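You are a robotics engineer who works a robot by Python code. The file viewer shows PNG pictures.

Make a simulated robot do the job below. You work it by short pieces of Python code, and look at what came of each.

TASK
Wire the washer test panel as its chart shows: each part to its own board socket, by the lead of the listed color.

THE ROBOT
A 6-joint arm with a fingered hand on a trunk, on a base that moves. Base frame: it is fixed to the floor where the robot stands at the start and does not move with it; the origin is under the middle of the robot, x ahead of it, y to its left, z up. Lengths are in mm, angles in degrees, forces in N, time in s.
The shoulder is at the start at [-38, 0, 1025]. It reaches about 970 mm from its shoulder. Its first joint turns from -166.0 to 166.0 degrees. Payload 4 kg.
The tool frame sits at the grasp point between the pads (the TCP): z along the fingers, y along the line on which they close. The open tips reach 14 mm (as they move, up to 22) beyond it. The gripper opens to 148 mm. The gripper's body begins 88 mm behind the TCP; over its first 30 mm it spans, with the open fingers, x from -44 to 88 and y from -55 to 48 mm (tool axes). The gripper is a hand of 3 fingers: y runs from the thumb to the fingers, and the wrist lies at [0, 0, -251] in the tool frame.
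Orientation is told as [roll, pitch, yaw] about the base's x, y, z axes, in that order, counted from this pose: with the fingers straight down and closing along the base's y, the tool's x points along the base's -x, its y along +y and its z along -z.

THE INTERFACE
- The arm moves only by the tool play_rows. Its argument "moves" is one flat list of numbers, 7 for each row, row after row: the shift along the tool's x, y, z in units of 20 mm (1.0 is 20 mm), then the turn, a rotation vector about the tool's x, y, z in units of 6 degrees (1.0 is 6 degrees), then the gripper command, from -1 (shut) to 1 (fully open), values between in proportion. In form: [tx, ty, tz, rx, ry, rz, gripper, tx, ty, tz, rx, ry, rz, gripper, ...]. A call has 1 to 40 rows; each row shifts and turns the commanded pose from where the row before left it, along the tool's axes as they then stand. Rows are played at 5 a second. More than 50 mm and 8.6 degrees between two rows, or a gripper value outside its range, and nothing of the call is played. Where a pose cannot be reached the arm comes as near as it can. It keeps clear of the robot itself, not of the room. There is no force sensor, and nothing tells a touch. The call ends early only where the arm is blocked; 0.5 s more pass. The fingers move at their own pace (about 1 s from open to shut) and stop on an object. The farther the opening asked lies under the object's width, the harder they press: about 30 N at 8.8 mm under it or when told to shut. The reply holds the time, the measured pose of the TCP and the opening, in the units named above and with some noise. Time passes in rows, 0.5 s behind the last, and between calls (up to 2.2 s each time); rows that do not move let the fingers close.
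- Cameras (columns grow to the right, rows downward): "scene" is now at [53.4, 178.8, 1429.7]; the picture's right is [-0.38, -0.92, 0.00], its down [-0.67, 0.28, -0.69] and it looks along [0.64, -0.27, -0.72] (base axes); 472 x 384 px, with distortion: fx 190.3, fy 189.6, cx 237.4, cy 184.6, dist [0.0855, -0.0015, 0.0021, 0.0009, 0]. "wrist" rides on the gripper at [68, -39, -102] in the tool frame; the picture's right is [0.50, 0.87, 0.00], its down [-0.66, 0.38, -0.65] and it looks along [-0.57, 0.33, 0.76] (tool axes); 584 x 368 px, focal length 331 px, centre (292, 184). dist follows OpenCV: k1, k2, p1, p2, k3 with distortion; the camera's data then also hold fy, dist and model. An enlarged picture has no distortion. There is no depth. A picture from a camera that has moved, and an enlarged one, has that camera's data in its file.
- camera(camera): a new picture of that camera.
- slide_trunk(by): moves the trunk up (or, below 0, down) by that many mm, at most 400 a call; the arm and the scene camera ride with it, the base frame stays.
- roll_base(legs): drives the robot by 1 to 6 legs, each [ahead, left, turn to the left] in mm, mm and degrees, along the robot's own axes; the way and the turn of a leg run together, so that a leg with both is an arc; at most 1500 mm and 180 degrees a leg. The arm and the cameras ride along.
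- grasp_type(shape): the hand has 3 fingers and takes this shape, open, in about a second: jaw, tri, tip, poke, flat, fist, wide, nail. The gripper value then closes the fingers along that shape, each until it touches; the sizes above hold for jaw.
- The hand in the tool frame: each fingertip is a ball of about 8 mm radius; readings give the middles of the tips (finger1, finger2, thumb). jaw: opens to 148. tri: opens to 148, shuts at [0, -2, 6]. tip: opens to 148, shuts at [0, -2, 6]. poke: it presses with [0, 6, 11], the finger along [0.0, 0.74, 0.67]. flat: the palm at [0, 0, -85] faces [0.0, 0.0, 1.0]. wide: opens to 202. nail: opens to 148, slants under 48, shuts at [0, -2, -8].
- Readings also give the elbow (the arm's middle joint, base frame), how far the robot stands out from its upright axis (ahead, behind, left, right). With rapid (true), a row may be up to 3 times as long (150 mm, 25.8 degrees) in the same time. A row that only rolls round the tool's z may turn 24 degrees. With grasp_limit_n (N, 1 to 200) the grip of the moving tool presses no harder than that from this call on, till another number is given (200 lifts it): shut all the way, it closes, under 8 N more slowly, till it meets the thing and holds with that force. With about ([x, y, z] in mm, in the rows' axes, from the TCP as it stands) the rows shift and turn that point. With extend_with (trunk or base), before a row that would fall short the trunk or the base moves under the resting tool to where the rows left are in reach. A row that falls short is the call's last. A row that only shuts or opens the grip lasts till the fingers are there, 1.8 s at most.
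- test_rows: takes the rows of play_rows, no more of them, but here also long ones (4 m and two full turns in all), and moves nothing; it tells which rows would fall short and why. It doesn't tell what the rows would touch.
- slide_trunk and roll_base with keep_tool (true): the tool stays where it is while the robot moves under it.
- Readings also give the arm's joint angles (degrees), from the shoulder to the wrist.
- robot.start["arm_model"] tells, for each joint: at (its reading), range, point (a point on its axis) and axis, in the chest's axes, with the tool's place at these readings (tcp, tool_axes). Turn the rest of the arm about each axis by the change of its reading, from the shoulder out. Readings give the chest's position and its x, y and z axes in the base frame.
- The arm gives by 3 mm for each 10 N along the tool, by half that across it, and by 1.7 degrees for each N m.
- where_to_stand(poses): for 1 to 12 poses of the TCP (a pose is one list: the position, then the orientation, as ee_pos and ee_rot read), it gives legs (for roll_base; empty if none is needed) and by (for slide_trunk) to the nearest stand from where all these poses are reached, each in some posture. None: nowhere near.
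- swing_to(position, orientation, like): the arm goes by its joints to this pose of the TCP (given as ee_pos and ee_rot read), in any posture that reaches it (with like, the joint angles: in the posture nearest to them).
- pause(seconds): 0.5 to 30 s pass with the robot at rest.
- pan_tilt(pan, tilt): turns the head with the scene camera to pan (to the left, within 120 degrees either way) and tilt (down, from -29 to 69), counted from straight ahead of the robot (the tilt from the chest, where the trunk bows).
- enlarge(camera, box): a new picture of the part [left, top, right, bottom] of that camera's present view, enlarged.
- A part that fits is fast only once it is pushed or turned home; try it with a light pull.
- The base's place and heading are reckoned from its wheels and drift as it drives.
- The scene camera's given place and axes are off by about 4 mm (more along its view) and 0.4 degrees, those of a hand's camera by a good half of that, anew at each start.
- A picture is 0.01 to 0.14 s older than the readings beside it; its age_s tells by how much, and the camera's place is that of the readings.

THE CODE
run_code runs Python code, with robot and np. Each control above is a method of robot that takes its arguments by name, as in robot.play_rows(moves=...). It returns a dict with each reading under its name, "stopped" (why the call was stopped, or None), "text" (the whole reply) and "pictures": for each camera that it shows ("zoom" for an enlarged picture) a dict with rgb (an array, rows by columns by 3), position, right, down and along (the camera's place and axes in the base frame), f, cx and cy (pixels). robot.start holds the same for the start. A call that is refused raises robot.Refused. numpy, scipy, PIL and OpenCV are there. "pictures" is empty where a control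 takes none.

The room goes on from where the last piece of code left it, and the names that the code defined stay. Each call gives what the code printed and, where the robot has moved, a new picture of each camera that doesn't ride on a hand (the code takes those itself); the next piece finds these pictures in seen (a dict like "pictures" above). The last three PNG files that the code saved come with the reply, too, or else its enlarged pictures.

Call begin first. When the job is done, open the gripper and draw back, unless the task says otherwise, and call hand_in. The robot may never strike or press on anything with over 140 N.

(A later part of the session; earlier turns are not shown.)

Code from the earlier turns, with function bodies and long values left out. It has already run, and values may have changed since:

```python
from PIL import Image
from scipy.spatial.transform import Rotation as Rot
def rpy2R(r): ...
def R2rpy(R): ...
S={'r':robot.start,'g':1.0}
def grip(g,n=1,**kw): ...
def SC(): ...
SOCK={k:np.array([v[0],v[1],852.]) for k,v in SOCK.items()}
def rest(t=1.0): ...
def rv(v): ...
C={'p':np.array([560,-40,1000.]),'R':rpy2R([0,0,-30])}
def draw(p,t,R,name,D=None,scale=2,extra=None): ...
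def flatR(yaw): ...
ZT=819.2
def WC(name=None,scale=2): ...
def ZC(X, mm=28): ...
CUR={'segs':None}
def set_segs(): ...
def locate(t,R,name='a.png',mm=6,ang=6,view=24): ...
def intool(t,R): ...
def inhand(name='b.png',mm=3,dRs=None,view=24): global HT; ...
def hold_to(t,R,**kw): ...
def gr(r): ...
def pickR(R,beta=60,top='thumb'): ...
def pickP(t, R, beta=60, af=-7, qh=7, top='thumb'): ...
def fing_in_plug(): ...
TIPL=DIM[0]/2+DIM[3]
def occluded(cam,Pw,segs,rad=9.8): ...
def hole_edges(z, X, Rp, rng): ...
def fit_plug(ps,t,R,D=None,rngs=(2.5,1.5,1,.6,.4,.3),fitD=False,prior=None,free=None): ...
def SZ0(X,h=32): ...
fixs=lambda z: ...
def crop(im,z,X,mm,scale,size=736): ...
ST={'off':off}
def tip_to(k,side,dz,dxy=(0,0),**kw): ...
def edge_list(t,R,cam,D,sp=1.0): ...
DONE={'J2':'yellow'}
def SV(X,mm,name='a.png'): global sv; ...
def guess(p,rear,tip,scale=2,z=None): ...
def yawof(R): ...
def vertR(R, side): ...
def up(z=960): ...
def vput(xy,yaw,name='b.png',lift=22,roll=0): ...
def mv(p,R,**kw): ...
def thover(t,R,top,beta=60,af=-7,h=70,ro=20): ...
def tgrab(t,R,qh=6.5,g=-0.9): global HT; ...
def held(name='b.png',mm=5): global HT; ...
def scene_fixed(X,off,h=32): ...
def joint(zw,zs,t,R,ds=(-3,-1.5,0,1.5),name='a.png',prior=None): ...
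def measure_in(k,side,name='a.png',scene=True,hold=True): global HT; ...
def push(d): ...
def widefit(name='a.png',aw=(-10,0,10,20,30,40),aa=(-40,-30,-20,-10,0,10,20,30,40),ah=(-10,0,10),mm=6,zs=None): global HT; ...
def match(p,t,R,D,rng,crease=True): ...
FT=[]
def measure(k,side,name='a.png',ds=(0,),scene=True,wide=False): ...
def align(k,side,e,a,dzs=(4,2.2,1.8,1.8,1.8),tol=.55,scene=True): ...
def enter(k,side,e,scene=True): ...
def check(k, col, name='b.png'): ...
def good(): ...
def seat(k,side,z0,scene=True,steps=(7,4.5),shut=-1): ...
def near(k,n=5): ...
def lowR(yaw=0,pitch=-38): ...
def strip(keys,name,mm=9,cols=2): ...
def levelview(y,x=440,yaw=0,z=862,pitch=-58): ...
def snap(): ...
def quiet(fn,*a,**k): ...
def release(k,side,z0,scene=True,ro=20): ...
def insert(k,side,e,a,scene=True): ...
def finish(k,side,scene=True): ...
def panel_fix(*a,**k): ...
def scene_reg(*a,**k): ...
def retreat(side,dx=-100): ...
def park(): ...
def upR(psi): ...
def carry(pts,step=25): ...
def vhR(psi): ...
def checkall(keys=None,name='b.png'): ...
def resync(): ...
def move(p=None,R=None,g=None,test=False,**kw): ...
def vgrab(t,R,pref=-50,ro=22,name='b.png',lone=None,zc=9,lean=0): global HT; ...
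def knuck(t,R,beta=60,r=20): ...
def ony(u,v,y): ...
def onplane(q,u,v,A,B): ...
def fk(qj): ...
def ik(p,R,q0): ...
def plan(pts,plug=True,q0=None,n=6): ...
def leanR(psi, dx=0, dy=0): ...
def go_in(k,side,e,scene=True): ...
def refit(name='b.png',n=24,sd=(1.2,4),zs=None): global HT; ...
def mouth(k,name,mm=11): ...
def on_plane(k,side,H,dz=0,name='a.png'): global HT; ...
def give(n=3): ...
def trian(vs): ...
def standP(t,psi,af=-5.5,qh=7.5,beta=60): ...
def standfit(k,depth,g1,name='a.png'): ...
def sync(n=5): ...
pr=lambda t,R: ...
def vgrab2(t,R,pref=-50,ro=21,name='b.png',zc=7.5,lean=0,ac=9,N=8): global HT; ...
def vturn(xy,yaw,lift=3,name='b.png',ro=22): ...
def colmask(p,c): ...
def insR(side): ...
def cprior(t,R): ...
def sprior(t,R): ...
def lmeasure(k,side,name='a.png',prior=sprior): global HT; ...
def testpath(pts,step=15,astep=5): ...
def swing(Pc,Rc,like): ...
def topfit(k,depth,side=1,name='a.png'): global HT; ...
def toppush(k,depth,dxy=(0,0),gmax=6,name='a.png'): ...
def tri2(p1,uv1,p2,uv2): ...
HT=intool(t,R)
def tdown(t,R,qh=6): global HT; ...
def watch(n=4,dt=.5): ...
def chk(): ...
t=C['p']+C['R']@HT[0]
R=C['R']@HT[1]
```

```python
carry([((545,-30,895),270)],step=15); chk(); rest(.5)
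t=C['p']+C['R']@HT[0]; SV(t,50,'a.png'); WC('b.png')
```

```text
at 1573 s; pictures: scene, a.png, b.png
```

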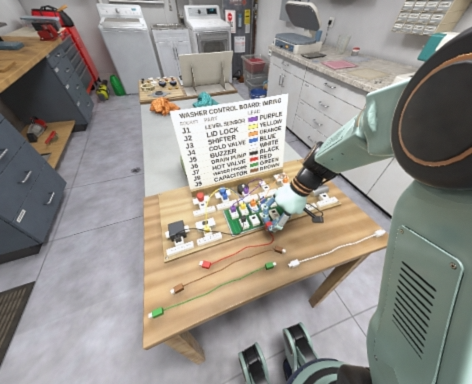

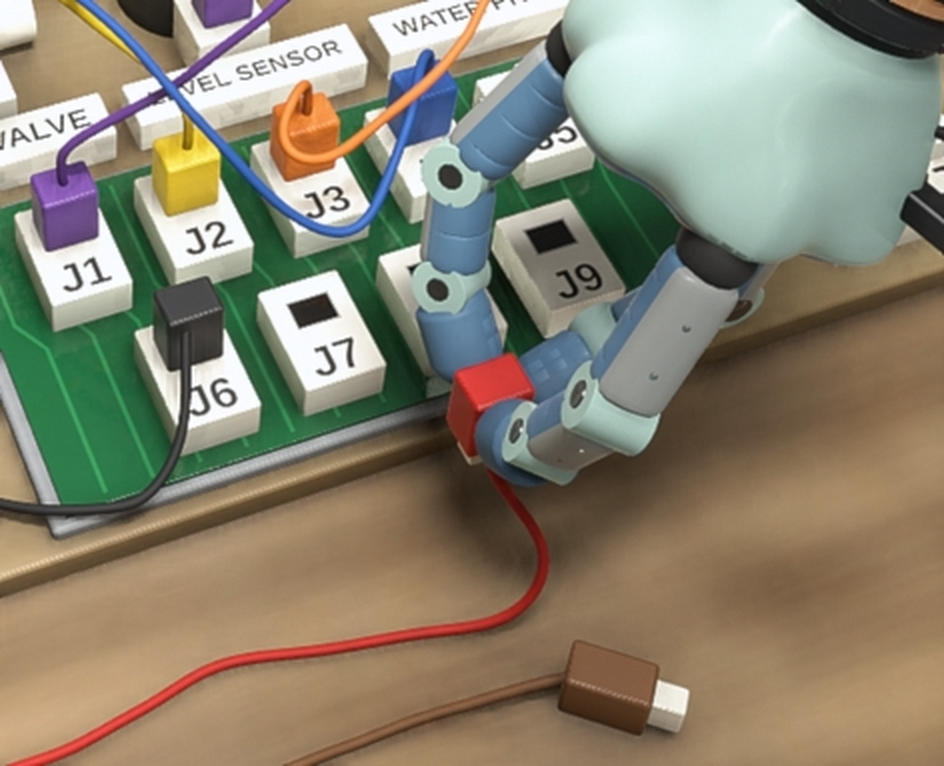

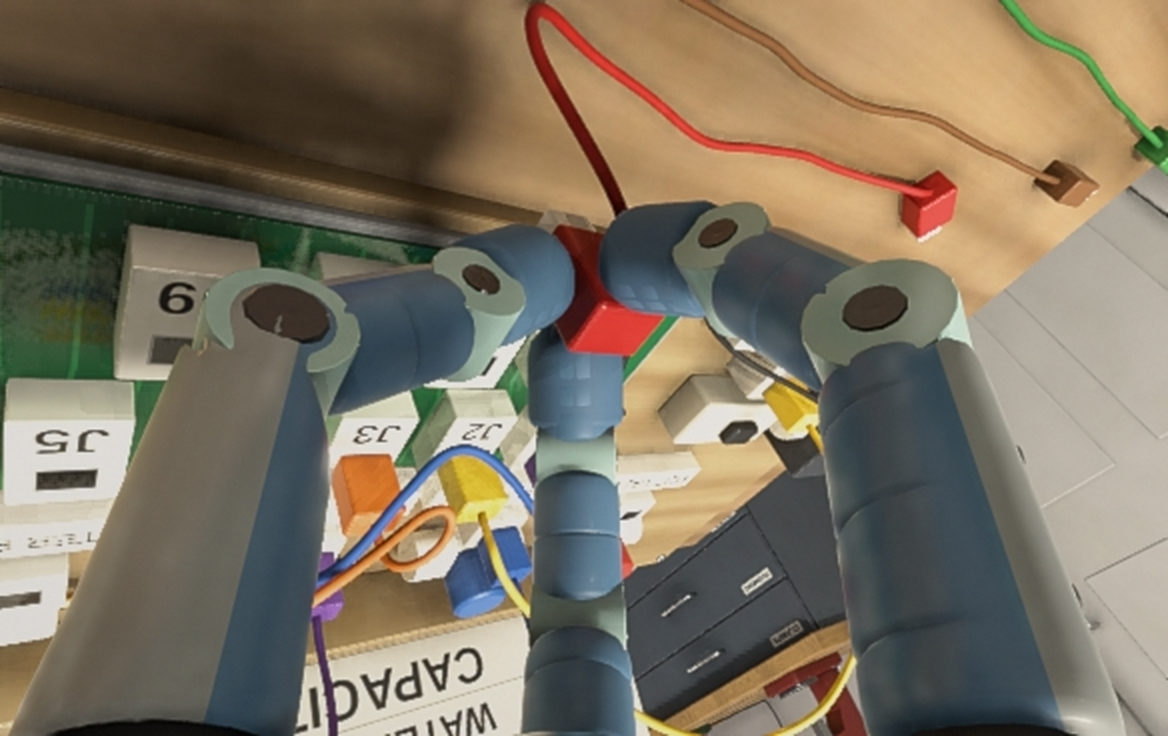

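```python
k,side='J7',-1; FT.clear(); ST['off']=np.zeros(3)
tip_to(k,side,10,dxy=(-55,0),step=15); tip_to(k,side,9,step=8); rest(.5); chk()
e,a=quiet(measure,k,side,wide=True); SV(SOCK[k]+[0,0,15],40,'b.png')
```

```text
off [-0.3  1.  -0.2] {'J7': 43, 'J8': 56, 'J9': 56, 'hot': 47} TIP [-0.49 -1.06  9.77] TILT [1.21 0.03 0.34] fingers [[-5.7, -12.3, 1.2], [-6.1, 12.8, 1.5], [0.7, 0.6, 14.4]] w 12.3
   q (0.68, 77, [40, 37])
at 1576 s; pictures: scene, a.png, b.png
```

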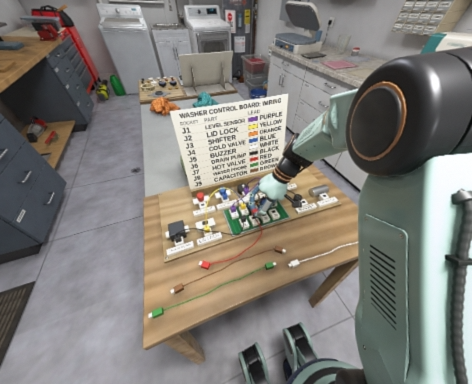

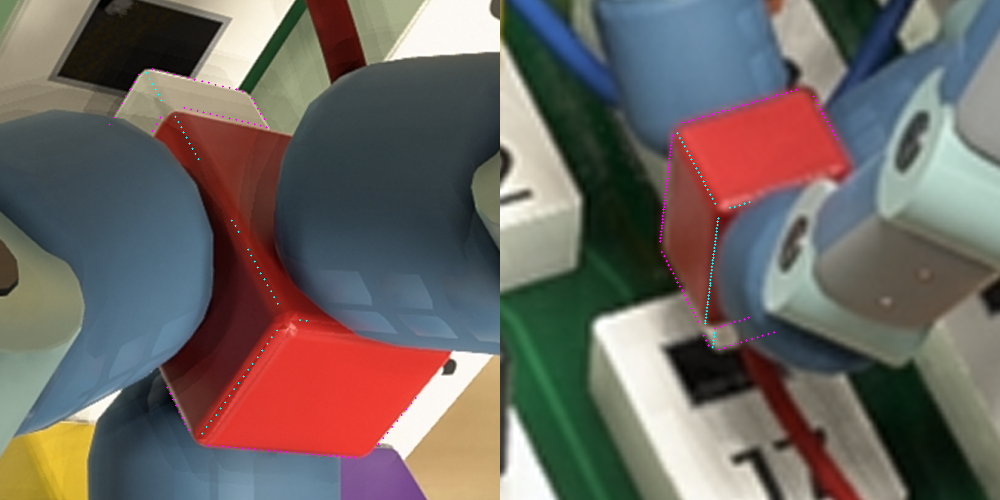

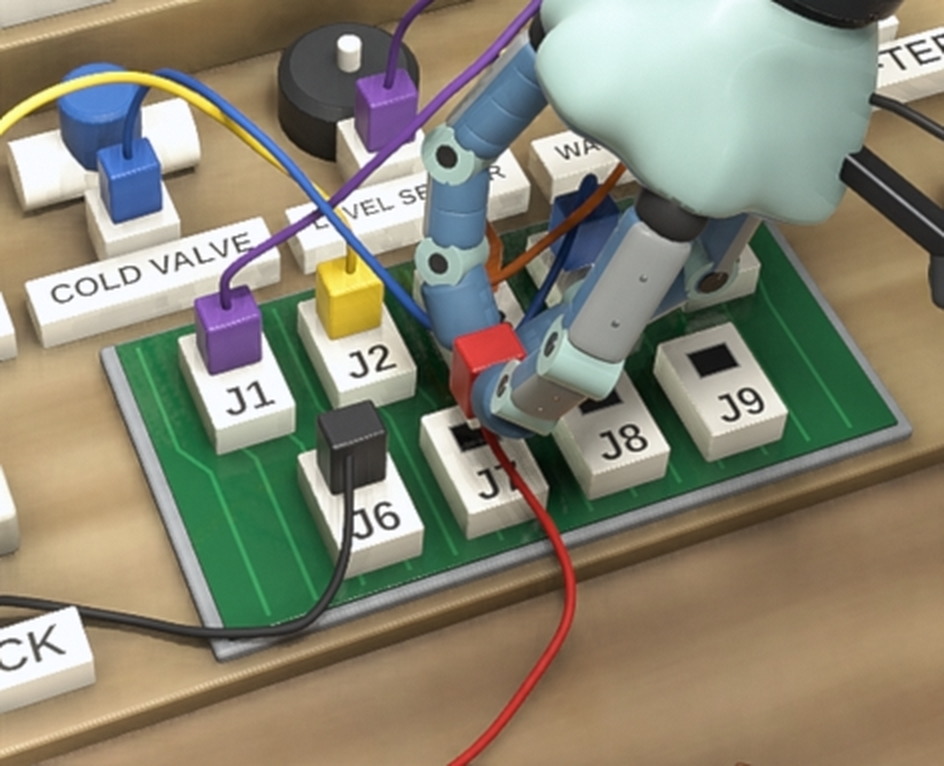

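```python
e,a=quiet(align,k,side,e,a); chk()
m0=mouth(k,0,12)
move(C['p']+[-.5*e[0],-.5*e[1],-e[2]-2],n=3); rest(.5); m1=mouth(k,0,12)
e,a=quiet(measure,k,side,'b.png')
Image.fromarray(np.vstack([m0,m1])).save('c.png')
```

```text
off [-0.6  1.3 -0.7] {'J7': 32, 'J8': 56, 'J9': 56, 'hot': 40} TIP [ 0.35 -0.33  4.39] TILT [1.   0.16 0.47] fingers [[-5.8, -12.4, 1.2], [-6.2, 12.7, 1.6], [0.7, 0.5, 14.5]] w 12.3
   q (0.74, 84, [40, 44])
  off [-0.9  1.5 -0.9] {'J7': 28, 'J8': 56, 'J9': 56, 'hot': 41} TIP [ 0.35 -0.39  2.44] TILT [0.84 0.11 0.6 ] fingers [[-5.8, -12.4, 1.2], [-6.2, 12.7, 1.6], [0.7, 0.5, 14.5]] w 12.3
   q (0.7, 80, [37, 43])
  off [-0.9  0.8 -1.2] {'J7': 21, 'J8': 56, 'J9': 56, 'hot': 36} TIP [ 0.98  0.4  -1.48] TILT [ 0.56 -1.48 -0.08] fingers [[-5.9, -12.4, 1.3], [-5.6, 12.7, 1.5], [1.0, 0.4, 14.4]] w 12.3
   q (0.86, 80, [34, 46])
at 1579 s; pictures: scene, a.png, b.png, c.png
```

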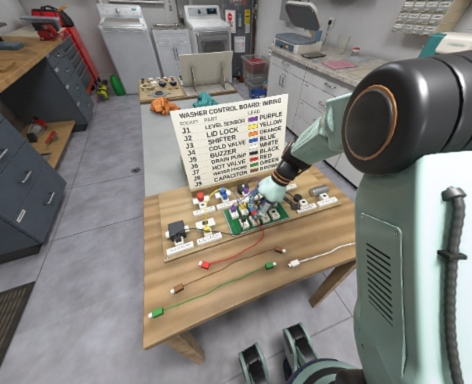

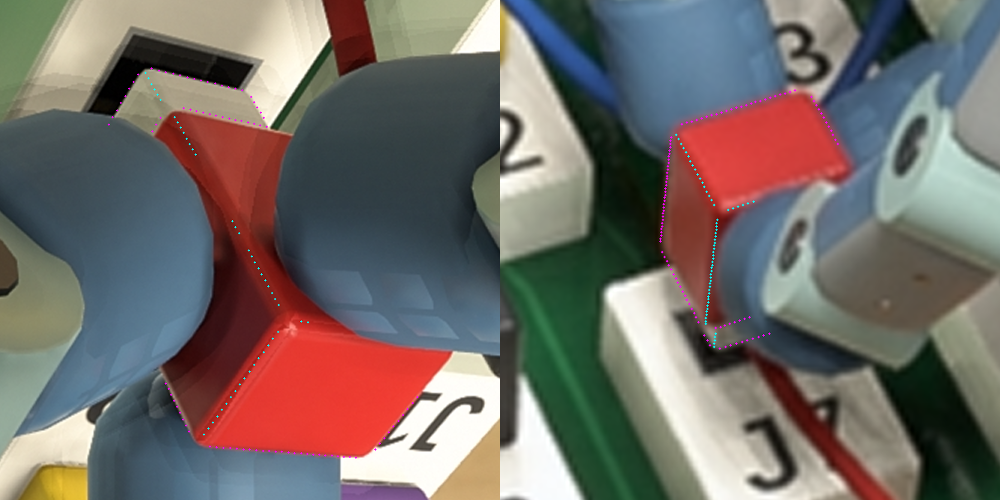

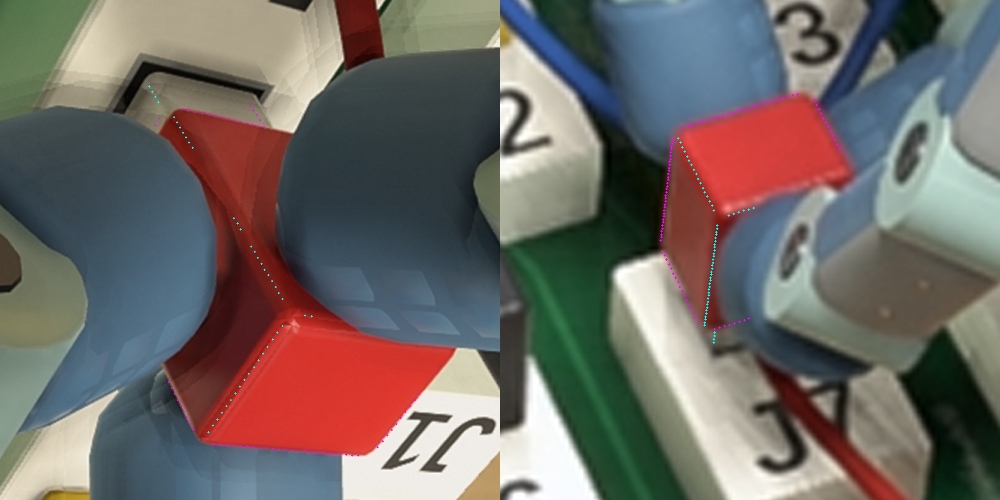

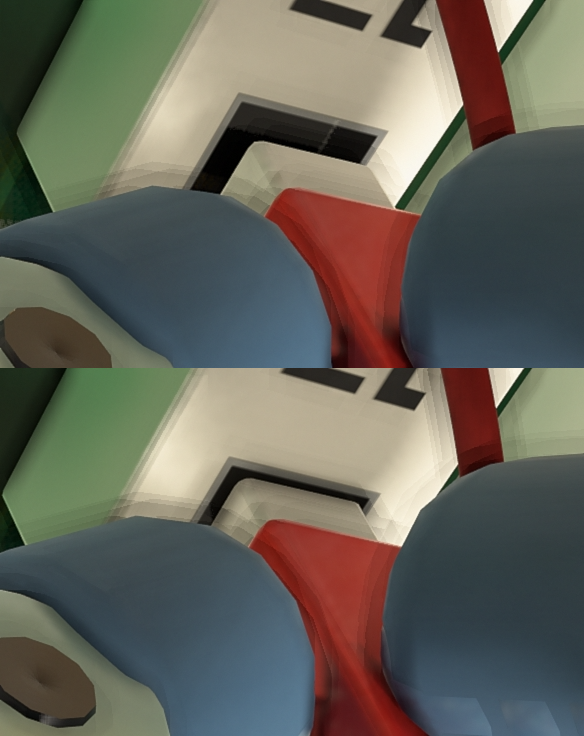

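```python
h0=HT[0].copy()
move(C['p']+[-.6,-.2,-2],n=3); rest(.5); m2=mouth(k,0,12)
e,a=quiet(measure,k,side,'b.png'); print(HT[0]-h0,give(2))
Image.fromarray(np.vstack([m1,m2])).save('c.png')
```

```text
off [-0.8  0.9 -1.7] {'J7': 19, 'J8': 56, 'J9': 56, 'hot': 40} TIP [ 0.91  0.53 -2.71] TILT [ 1.58 -2.64 -0.12] fingers [[-6.0, -12.4, 1.3], [-5.2, 12.7, 1.4], [-0.7, 0.6, 15.2]] w 12.3
   q (0.88, 80, [32, 48])
[-0.15  0.14 -0.21] [1.7 0.2 1.2]
at 1582 s; pictures: scene, b.png, c.png
```

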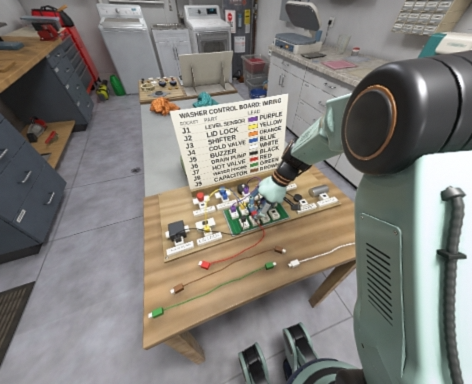

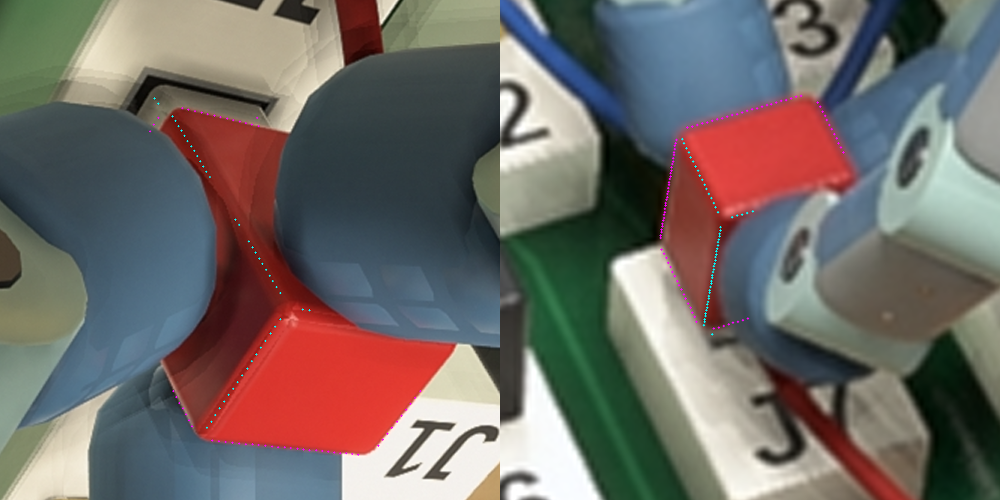

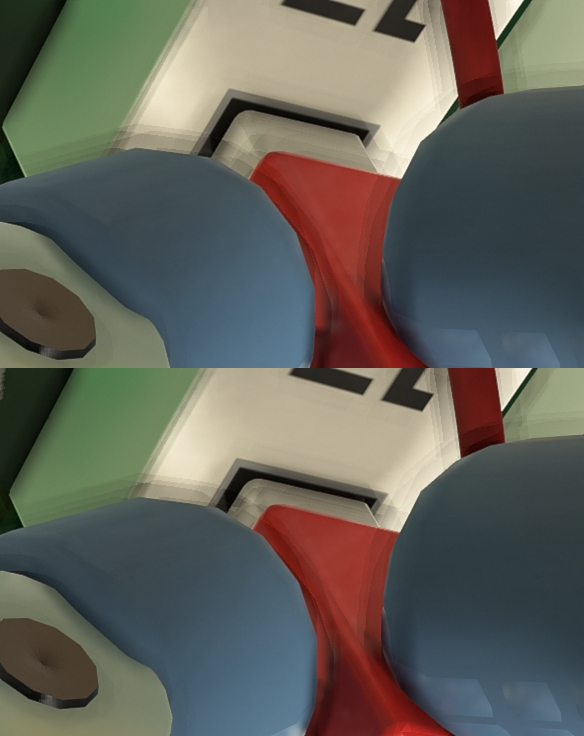

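```python
move(C['p']+[1.1,.4,-2],n=3); rest(.5); m3=mouth(k,0,12)
e,a=quiet(measure,k,side,'b.png'); print(HT[0]-h0,give(2))
Image.fromarray(np.vstack([m2,m3])).save('c.png')
```

```text
off [-0.8  2.6 -1.7] {'J8': 56, 'J9': 56, 'hot': 36} TIP [ 1.06  0.69 -3.46] TILT [ 4.33 -0.4  -0.17] fingers [[-4.3, -12.6, 1.6], [-4.5, 12.5, 1.6], [-0.2, 0.6, 15.7]] w 12.4
   q (0.86, 78, [33, 45])
[-0.05  1.11 -1.12] [ 1.8 -2.8  2.1]
at 1584 s; pictures: scene, b.png, c.png
```

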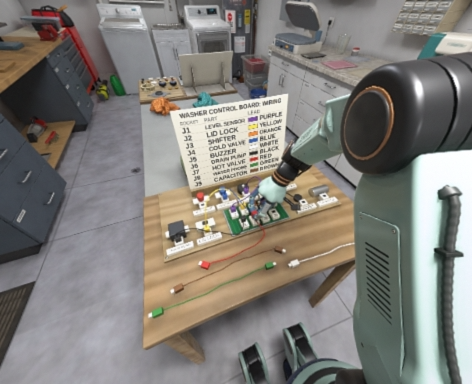

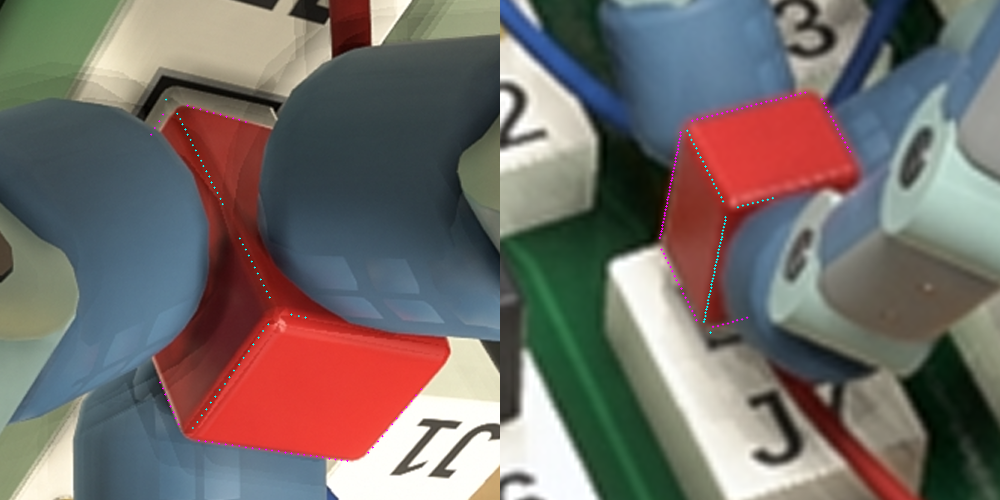

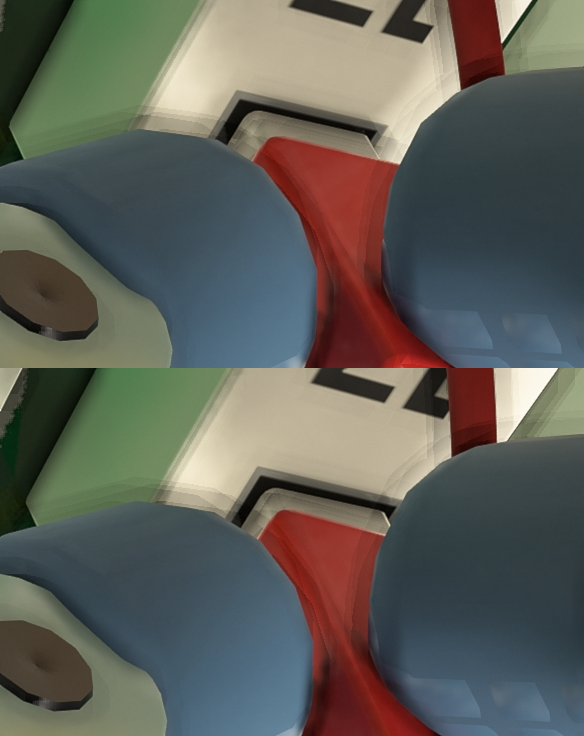

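```python
move(C['p']+[0,1.7,0],n=3); rest(.5); m4=mouth(k,0,12)
e,a=quiet(measure,k,side,'b.png'); print(HT[0]-h0,give(2))
Image.fromarray(np.vstack([m3,m4])).save('c.png')
```

```text
off [-0.6  3.1 -2. ] {'J7': 18, 'J8': 56, 'J9': 56, 'hot': 41} TIP [ 1.05  0.75 -3.46] TILT [ 1.91 -0.45 -0.6 ] fingers [[-4.6, -12.7, 1.6], [-4.7, 12.4, 1.5], [0.2, 0.6, 15.4]] w 12.4
   q (0.89, 82, [33, 49])
[-0.19  0.77 -0.95] [ 0.6 -2.7  3.4]
at 1586 s; pictures: scene, b.png, c.png
```

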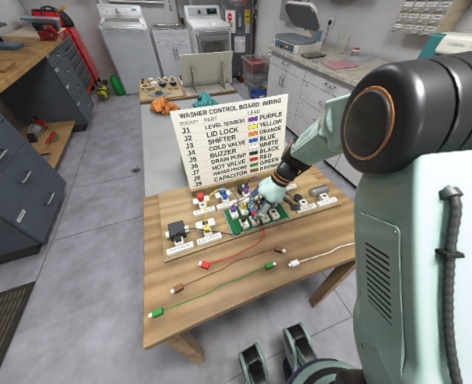

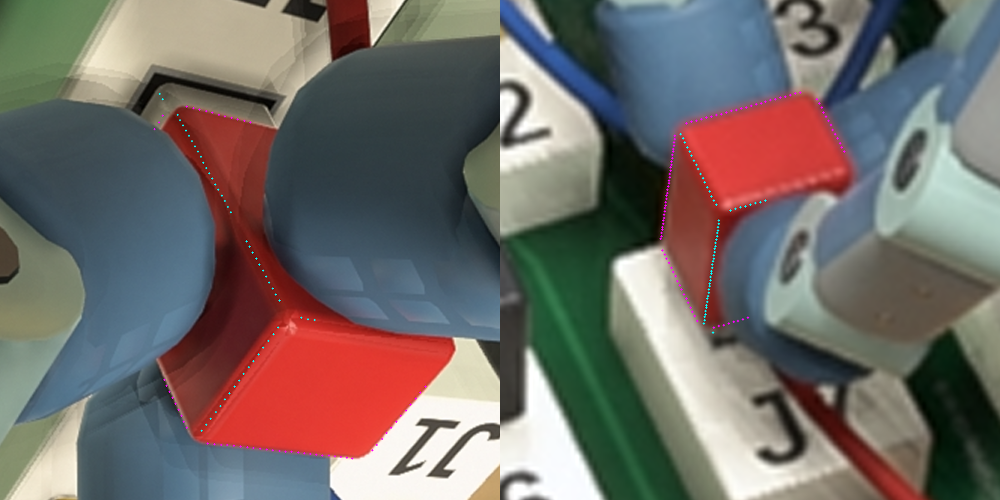

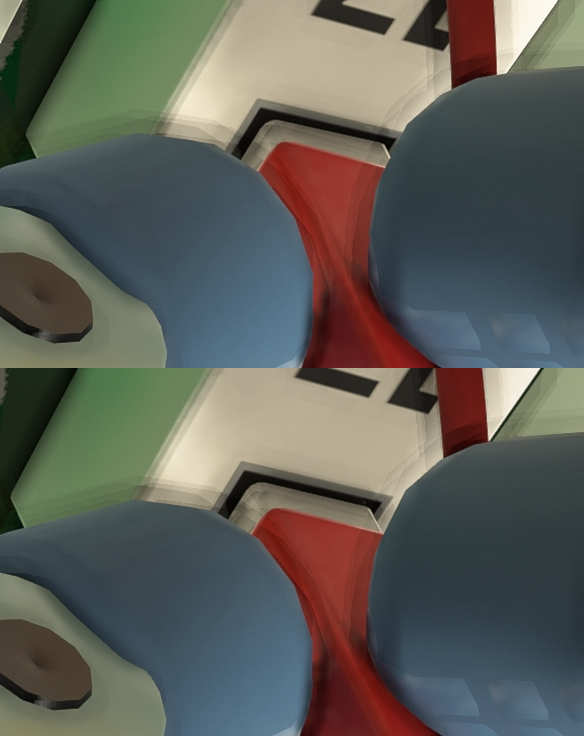

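```python
move(C['p']+[0,-1.6,1.6],n=3); rest(.5)
grip(gr(17),grasp_limit_n=200); grip(gr(21)); rest(.5); print(S['r']['fingertips'],give(2))
WC('b.png'); SV(SOCK[k]+[0,0,15],40,'a.png')
```

```text
[[19.1, 11.3, 5.7], [-18.7, 10.5, 6.3], [-0.3, -21.4, 5.7]] [ 0.7 -0.7  1.3]
at 1591 s; pictures: scene, b.png, a.png
```

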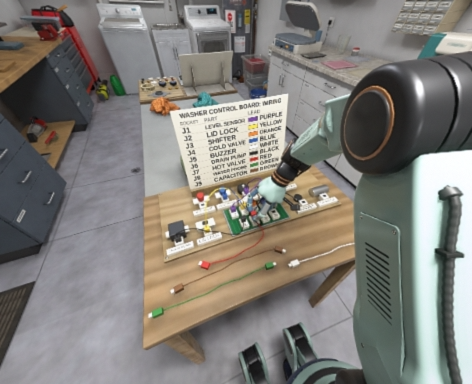

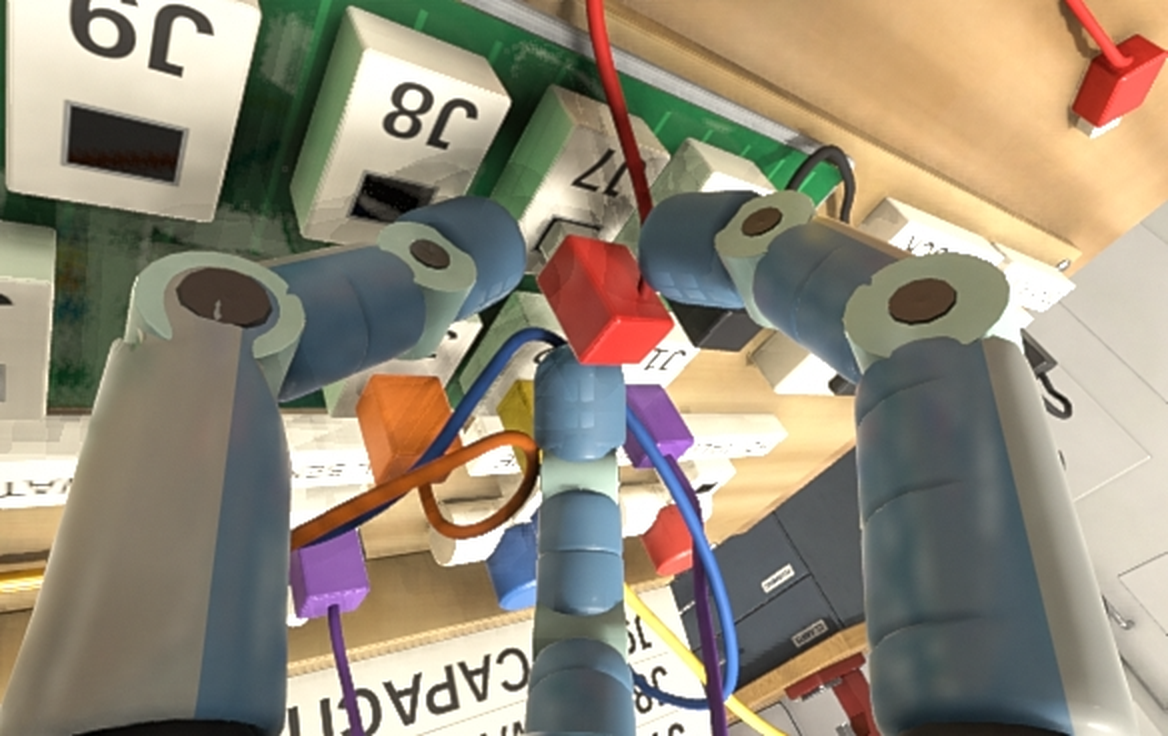

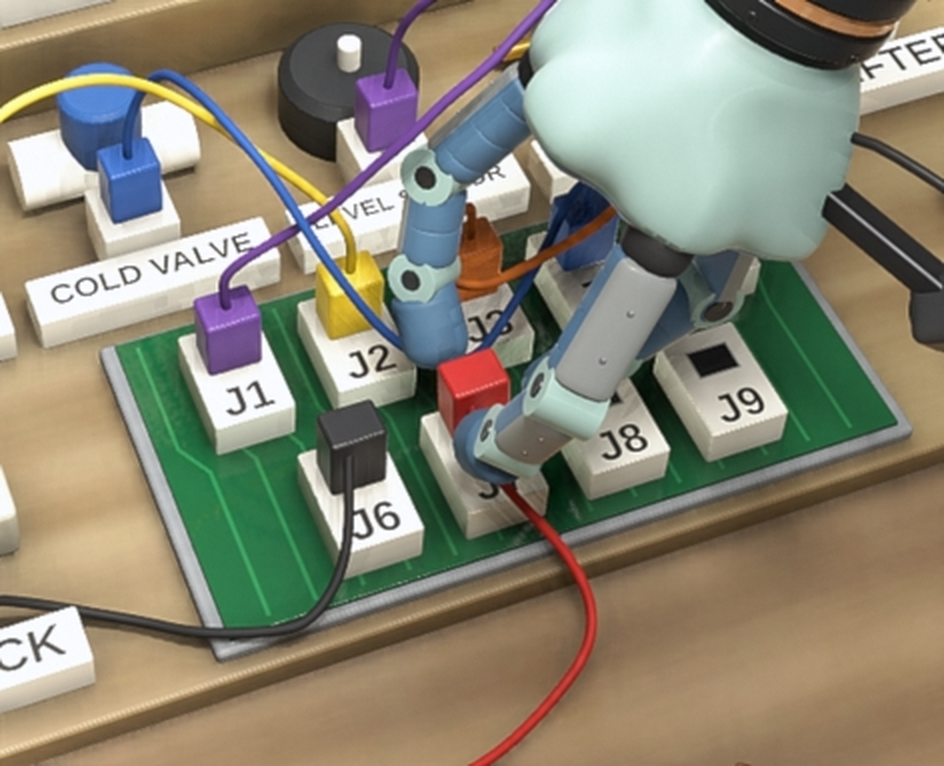

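```python
move(C['p']+[0,-2,14],step=5); move(C['p']+[0,0,14],step=7)
print(R2rpy(C['R']))
top=SOCK[k][2]+TIPL+12.05-3.5
Rv=rpy2R([0,0,0]); mv([SOCK[k][0],SOCK[k][1],top+30],Rv,step=6,astep=4); rest(.5)
e=topfit(k,-3.5,-1); WC('b.png'); SV(SOCK[k]+[0,0,15],40,'c.png')
```

```text
[26.66 -0.19 -0.03]
  off [0.2 1.7 0.2] {'J8': 56, 'J5': 56, 'probe': 19, 'hot': 56}   off [0.2 1.7 0.2] {'J8': 56, 'J5': 56, 'probe': 19, 'hot': 56} IN [ 0.02  0.01 -0.33] TILT [ 0.35 -0.04 -0.53] (0.13, 12, [12]) [[-32.9, -19.4, -9.8], [-32.3, 18.4, -9.3], [-33.1, 0.3, 22.7]]
at 1595 s; pictures: scene, a.png, b.png, c.png
```

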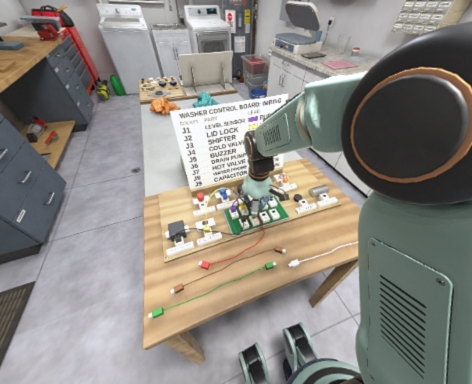

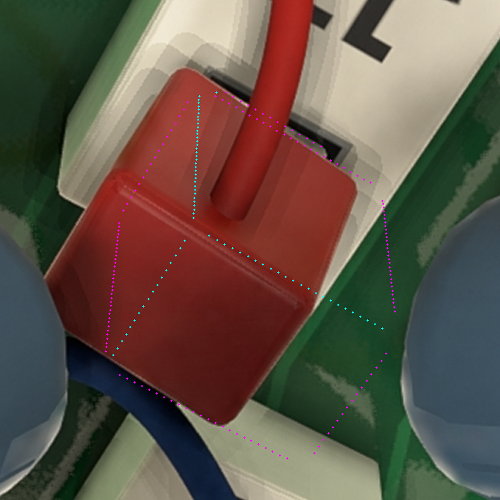

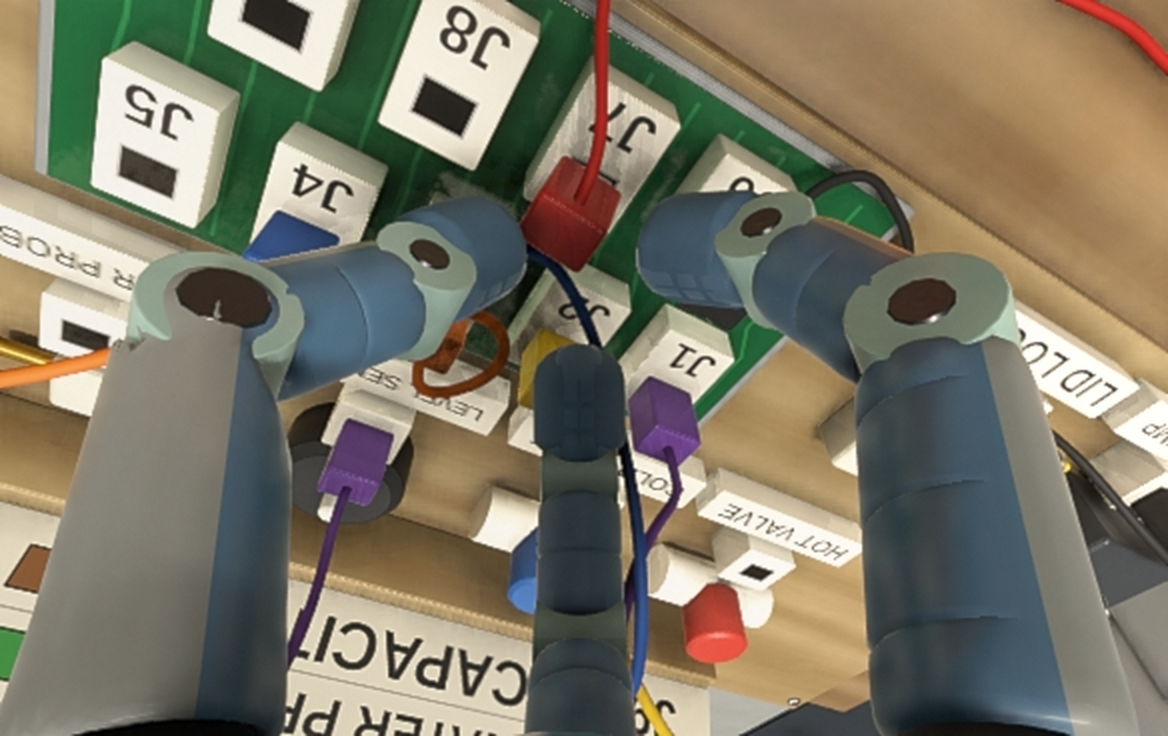

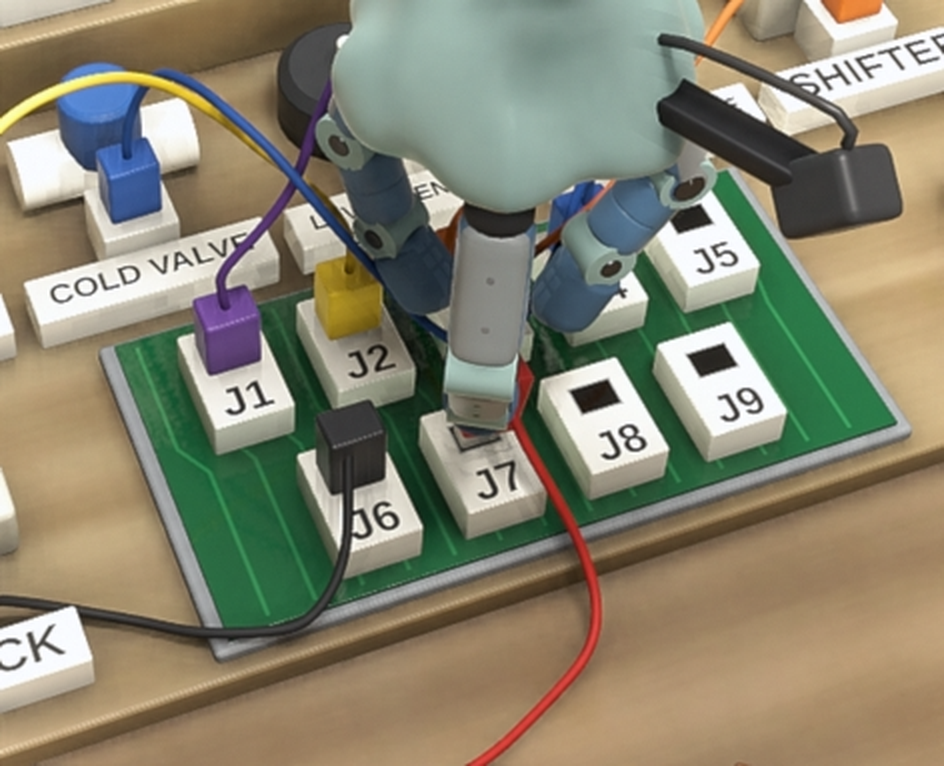

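```python
def leanfit(k,side,depth=-3,name='a.png',axs=(-24,-16,-8,0,8,16,24),ays=(-16,-8,0,8,16)):
    global HT
    set_segs(); X=SOCK[k]+ST['off']; zw=ZC(X+[0,0,14],24); res=[]
    def pr(t,R):
        e=t+R[:,0]*(TIPL-1.5)-X; return e[:2]/.8
    for ax in axs:
        for ay in ays:
            R=rv(np.radians([ax,ay,0]))@insR(side); t=X+[0,0,depth]-R[:,0]*TIPL
            t1,R1,_,q=fit_plug([zw],t,R,rngs=(2,1.5,1,.6,.4),prior=pr); res.append((q[0]*q[1],t1,R1,q))
    res.sort(key=lambda a:-a[0]); _,t,R,q=res[0]; HT=intool(t,R); draw(zw,t,R,name)
    e=t+R[:,0]*TIPL-X; a=np.degrees(Rot.from_matrix(R@insR(side).T).as_rotvec()); print('tip',e,'tilt',a,q,'centre',t-X); return t,R
t,R=leanfit(k,-1,axs=(8,16,24),ays=(-8,0,8))
```

```text
tip [ 0.49  0.5  -3.89] tilt [11.7   2.7  -1.67] (0.9, 74, [74]) centre [ 1.41 -3.79 16.75]
at 1595 s; pictures: a.png
```

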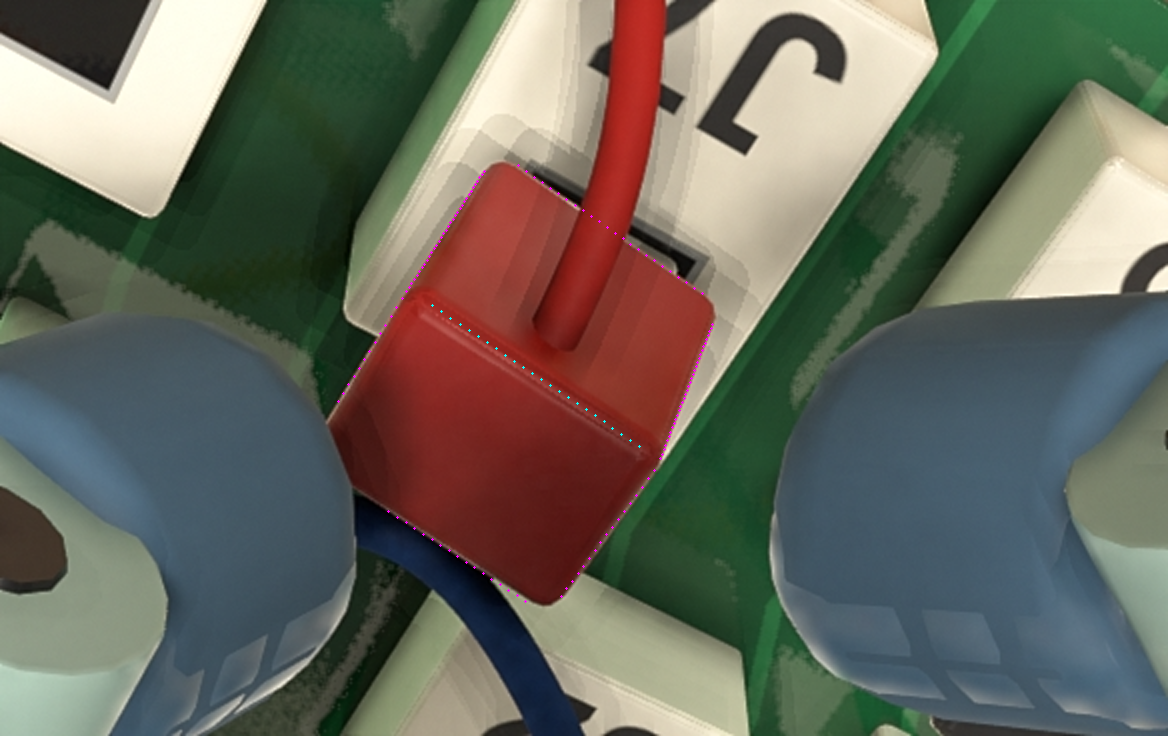

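```python
X=SOCK[k]+ST['off']; top=X[2]+TIPL+12.05-3.9; print(X,top,C['p'])
move([X[0]+2,X[1]-5.5,top+19],step=5); grip(-1,grasp_limit_n=7); rest(.5); g0=give(2); print(S['r']['fingertips'],g0); ims=[mouth(k,0,22)]
move(C['p']+[0,0,-4.5],n=3); rest(.5); print(give(2)-g0); ims.append(mouth(k,0,22))
move(C['p']+[-.7,3,-1],n=3); rest(.5); print(give(2)-g0); ims.append(mouth(k,0,22))
move(C['p']+[-.7,3,-1],n=3); rest(.5); print(give(2)-g0); ims.append(mouth(k,0,22))
Image.fromarray(np.vstack([np.hstack(ims[:2]),np.hstack(ims[2:])])).save('a.png')
t,R=leanfit(k,-1,name='b.png',axs=(-4,2,8),ays=(-4,0,4))
```

```text
[615.07 -11.73 855.04] 884.2931935502957 [614.87 -13.4  914.46]
[[5.8, 3.8, 8.2], [-5.2, 3.3, 8.4], [-0.3, -4.7, 8.5]] [ 0.7 -1.2  0.1]
[-0.8  0.5  2.9]
[-0.3 -1.1  2.1]
[0.3 1.2 3. ]
tip [  0.43  -0.06 -10.07] tilt [ 2.07 -3.59 -0.39] (0.64, 18, [18]) centre [-0.9  -0.82 10.97]
at 1615 s; pictures: scene, a.png, b.png
```

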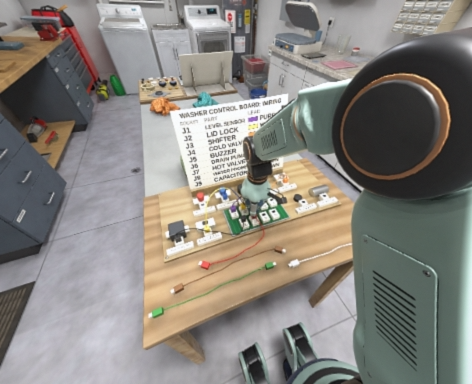

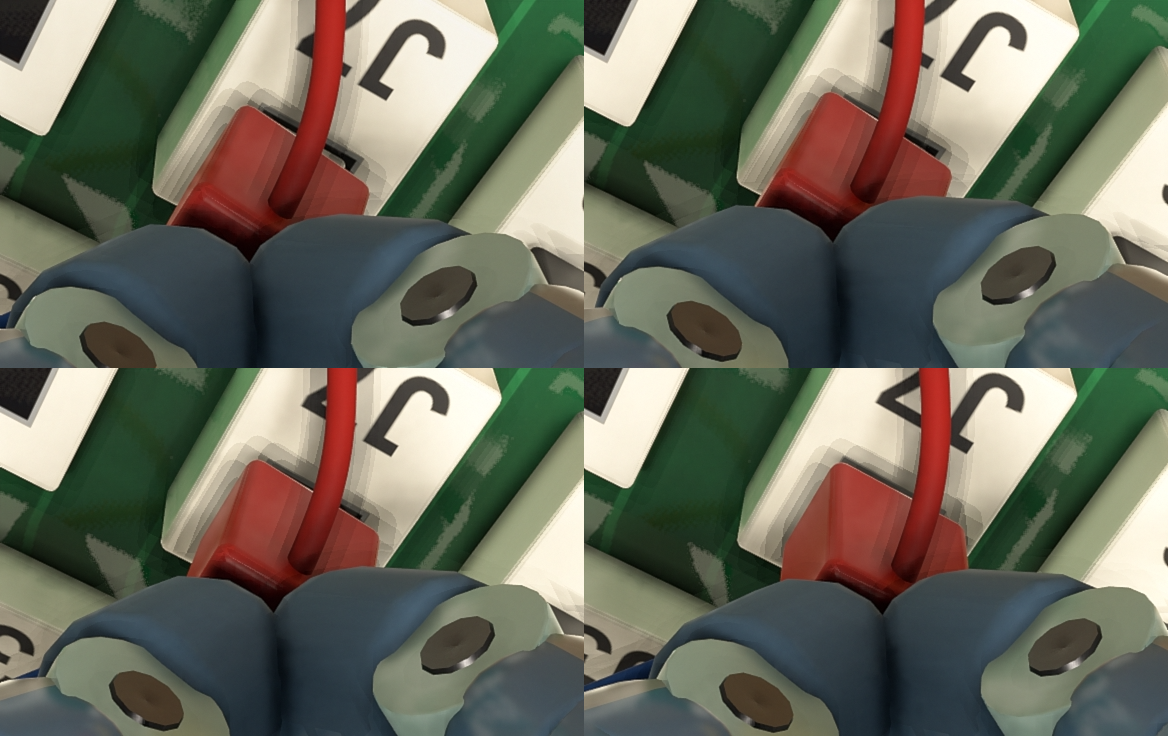

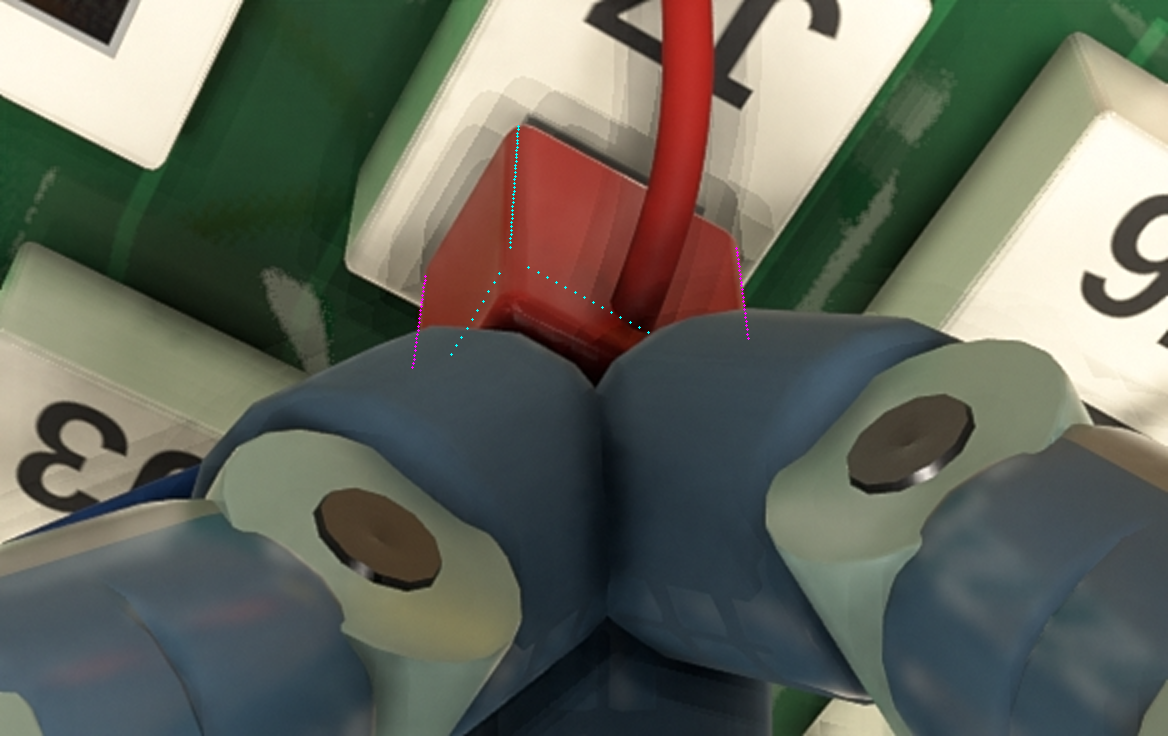

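```python
def pushon(k,steps=(2,2,2,1.5,1.5,1.5),gmax=5.5,o0=None,g0=None,name='a.png'):
    set_segs(); CUR['plug']=None; ks=[j for j in near(k,8) if j!=k]; z0=C['p'][2]; ims=[mouth(k,0,20)]
    for d in steps:
        move(C['p']+[0,0,-d],n=2); rest(.5); ST['off']=panel_fix(ks,ST['off']+[0,0,-.4*d],ref=k); gv=o0[2]-ST['off'][2]; g2=(give(1)-g0)[2]
        print('cmd z %.1f give %.1f (reading %.1f) actual %.1f'%(C['p'][2],gv,g2,C['p'][2]+gv)); ims.append(mouth(k,0,20))
        if .6*gv+.4*g2>gmax: break
    ims=[ims[0]]+ims[-3:]; ims+= [ims[0]*0]*(4-len(ims)); Image.fromarray(np.vstack([np.hstack(ims[:2]),np.hstack(ims[2:])])).save(name); return gv
o0=ST['off'].copy(); gv=pushon(k,o0=o0,g0=g0)
```

```text
off [-1.4  1.  -2.8] {'J8': 56, 'J9': 40, 'J5': 56, 'probe': 56, 'hot': 56} cmd z 894.8 give 3.1 (reading 2.7) actual 897.8
  off [-1.1  0.5 -3. ] {'J8': 56, 'J5': 56, 'probe': 56, 'hot': 56} cmd z 892.8 give 3.2 (reading 3.4) actual 896.0
  off [-1.3  1.1 -4.4] {'J8': 56, 'J5': 56, 'probe': 56, 'hot': 56} cmd z 890.8 give 4.6 (reading 4.2) actual 895.4
  off [-1.3  1.  -5.6] {'J8': 56, 'J9': 43, 'J5': 56, 'probe': 56, 'hot': 56} cmd z 889.3 give 5.9 (reading 5.5) actual 895.2
at 1632 s; pictures: scene, a.png
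```

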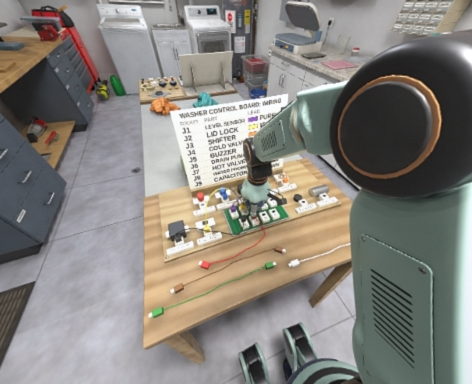

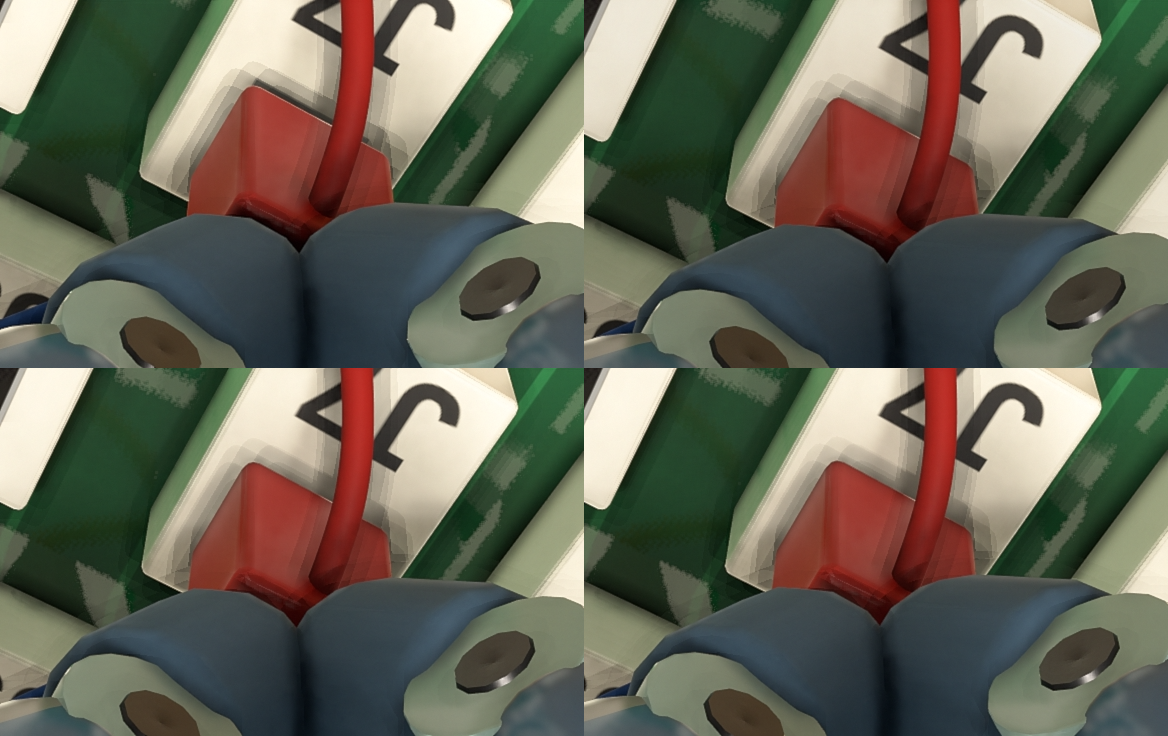

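```python
move(C['p']+[0,0,gv+2],n=3); ST['off']=o0; move(C['p']+[0,0,8],n=2); grip(gr(21),grasp_limit_n=200); rest(.5)
e=topfit(k,-9.3,-1); DONE[k]='red'
move(C['p']+[-10,0,25],step=10); move(C['p']+[-70,0,40],step=20); park()
SV([570,90,850],200,'b.png')
```

```text
off [-1.4  1.2  0.1] {'J8': 56, 'J5': 56, 'probe': 31, 'hot': 56}   off [-1.4  1.2  0.1] {'J8': 56, 'J5': 56, 'probe': 31, 'hot': 56} IN [ 0.32 -0.08 -9.88] TILT [ 0.08  0.46 -0.02] (0.99, 70, [70]) [[-32.4, -16.2, -11.4], [-33.1, 19.5, -11.1], [-34.0, 0.9, 20.1]]
at 1641 s; pictures: scene, a.png, b.png
```

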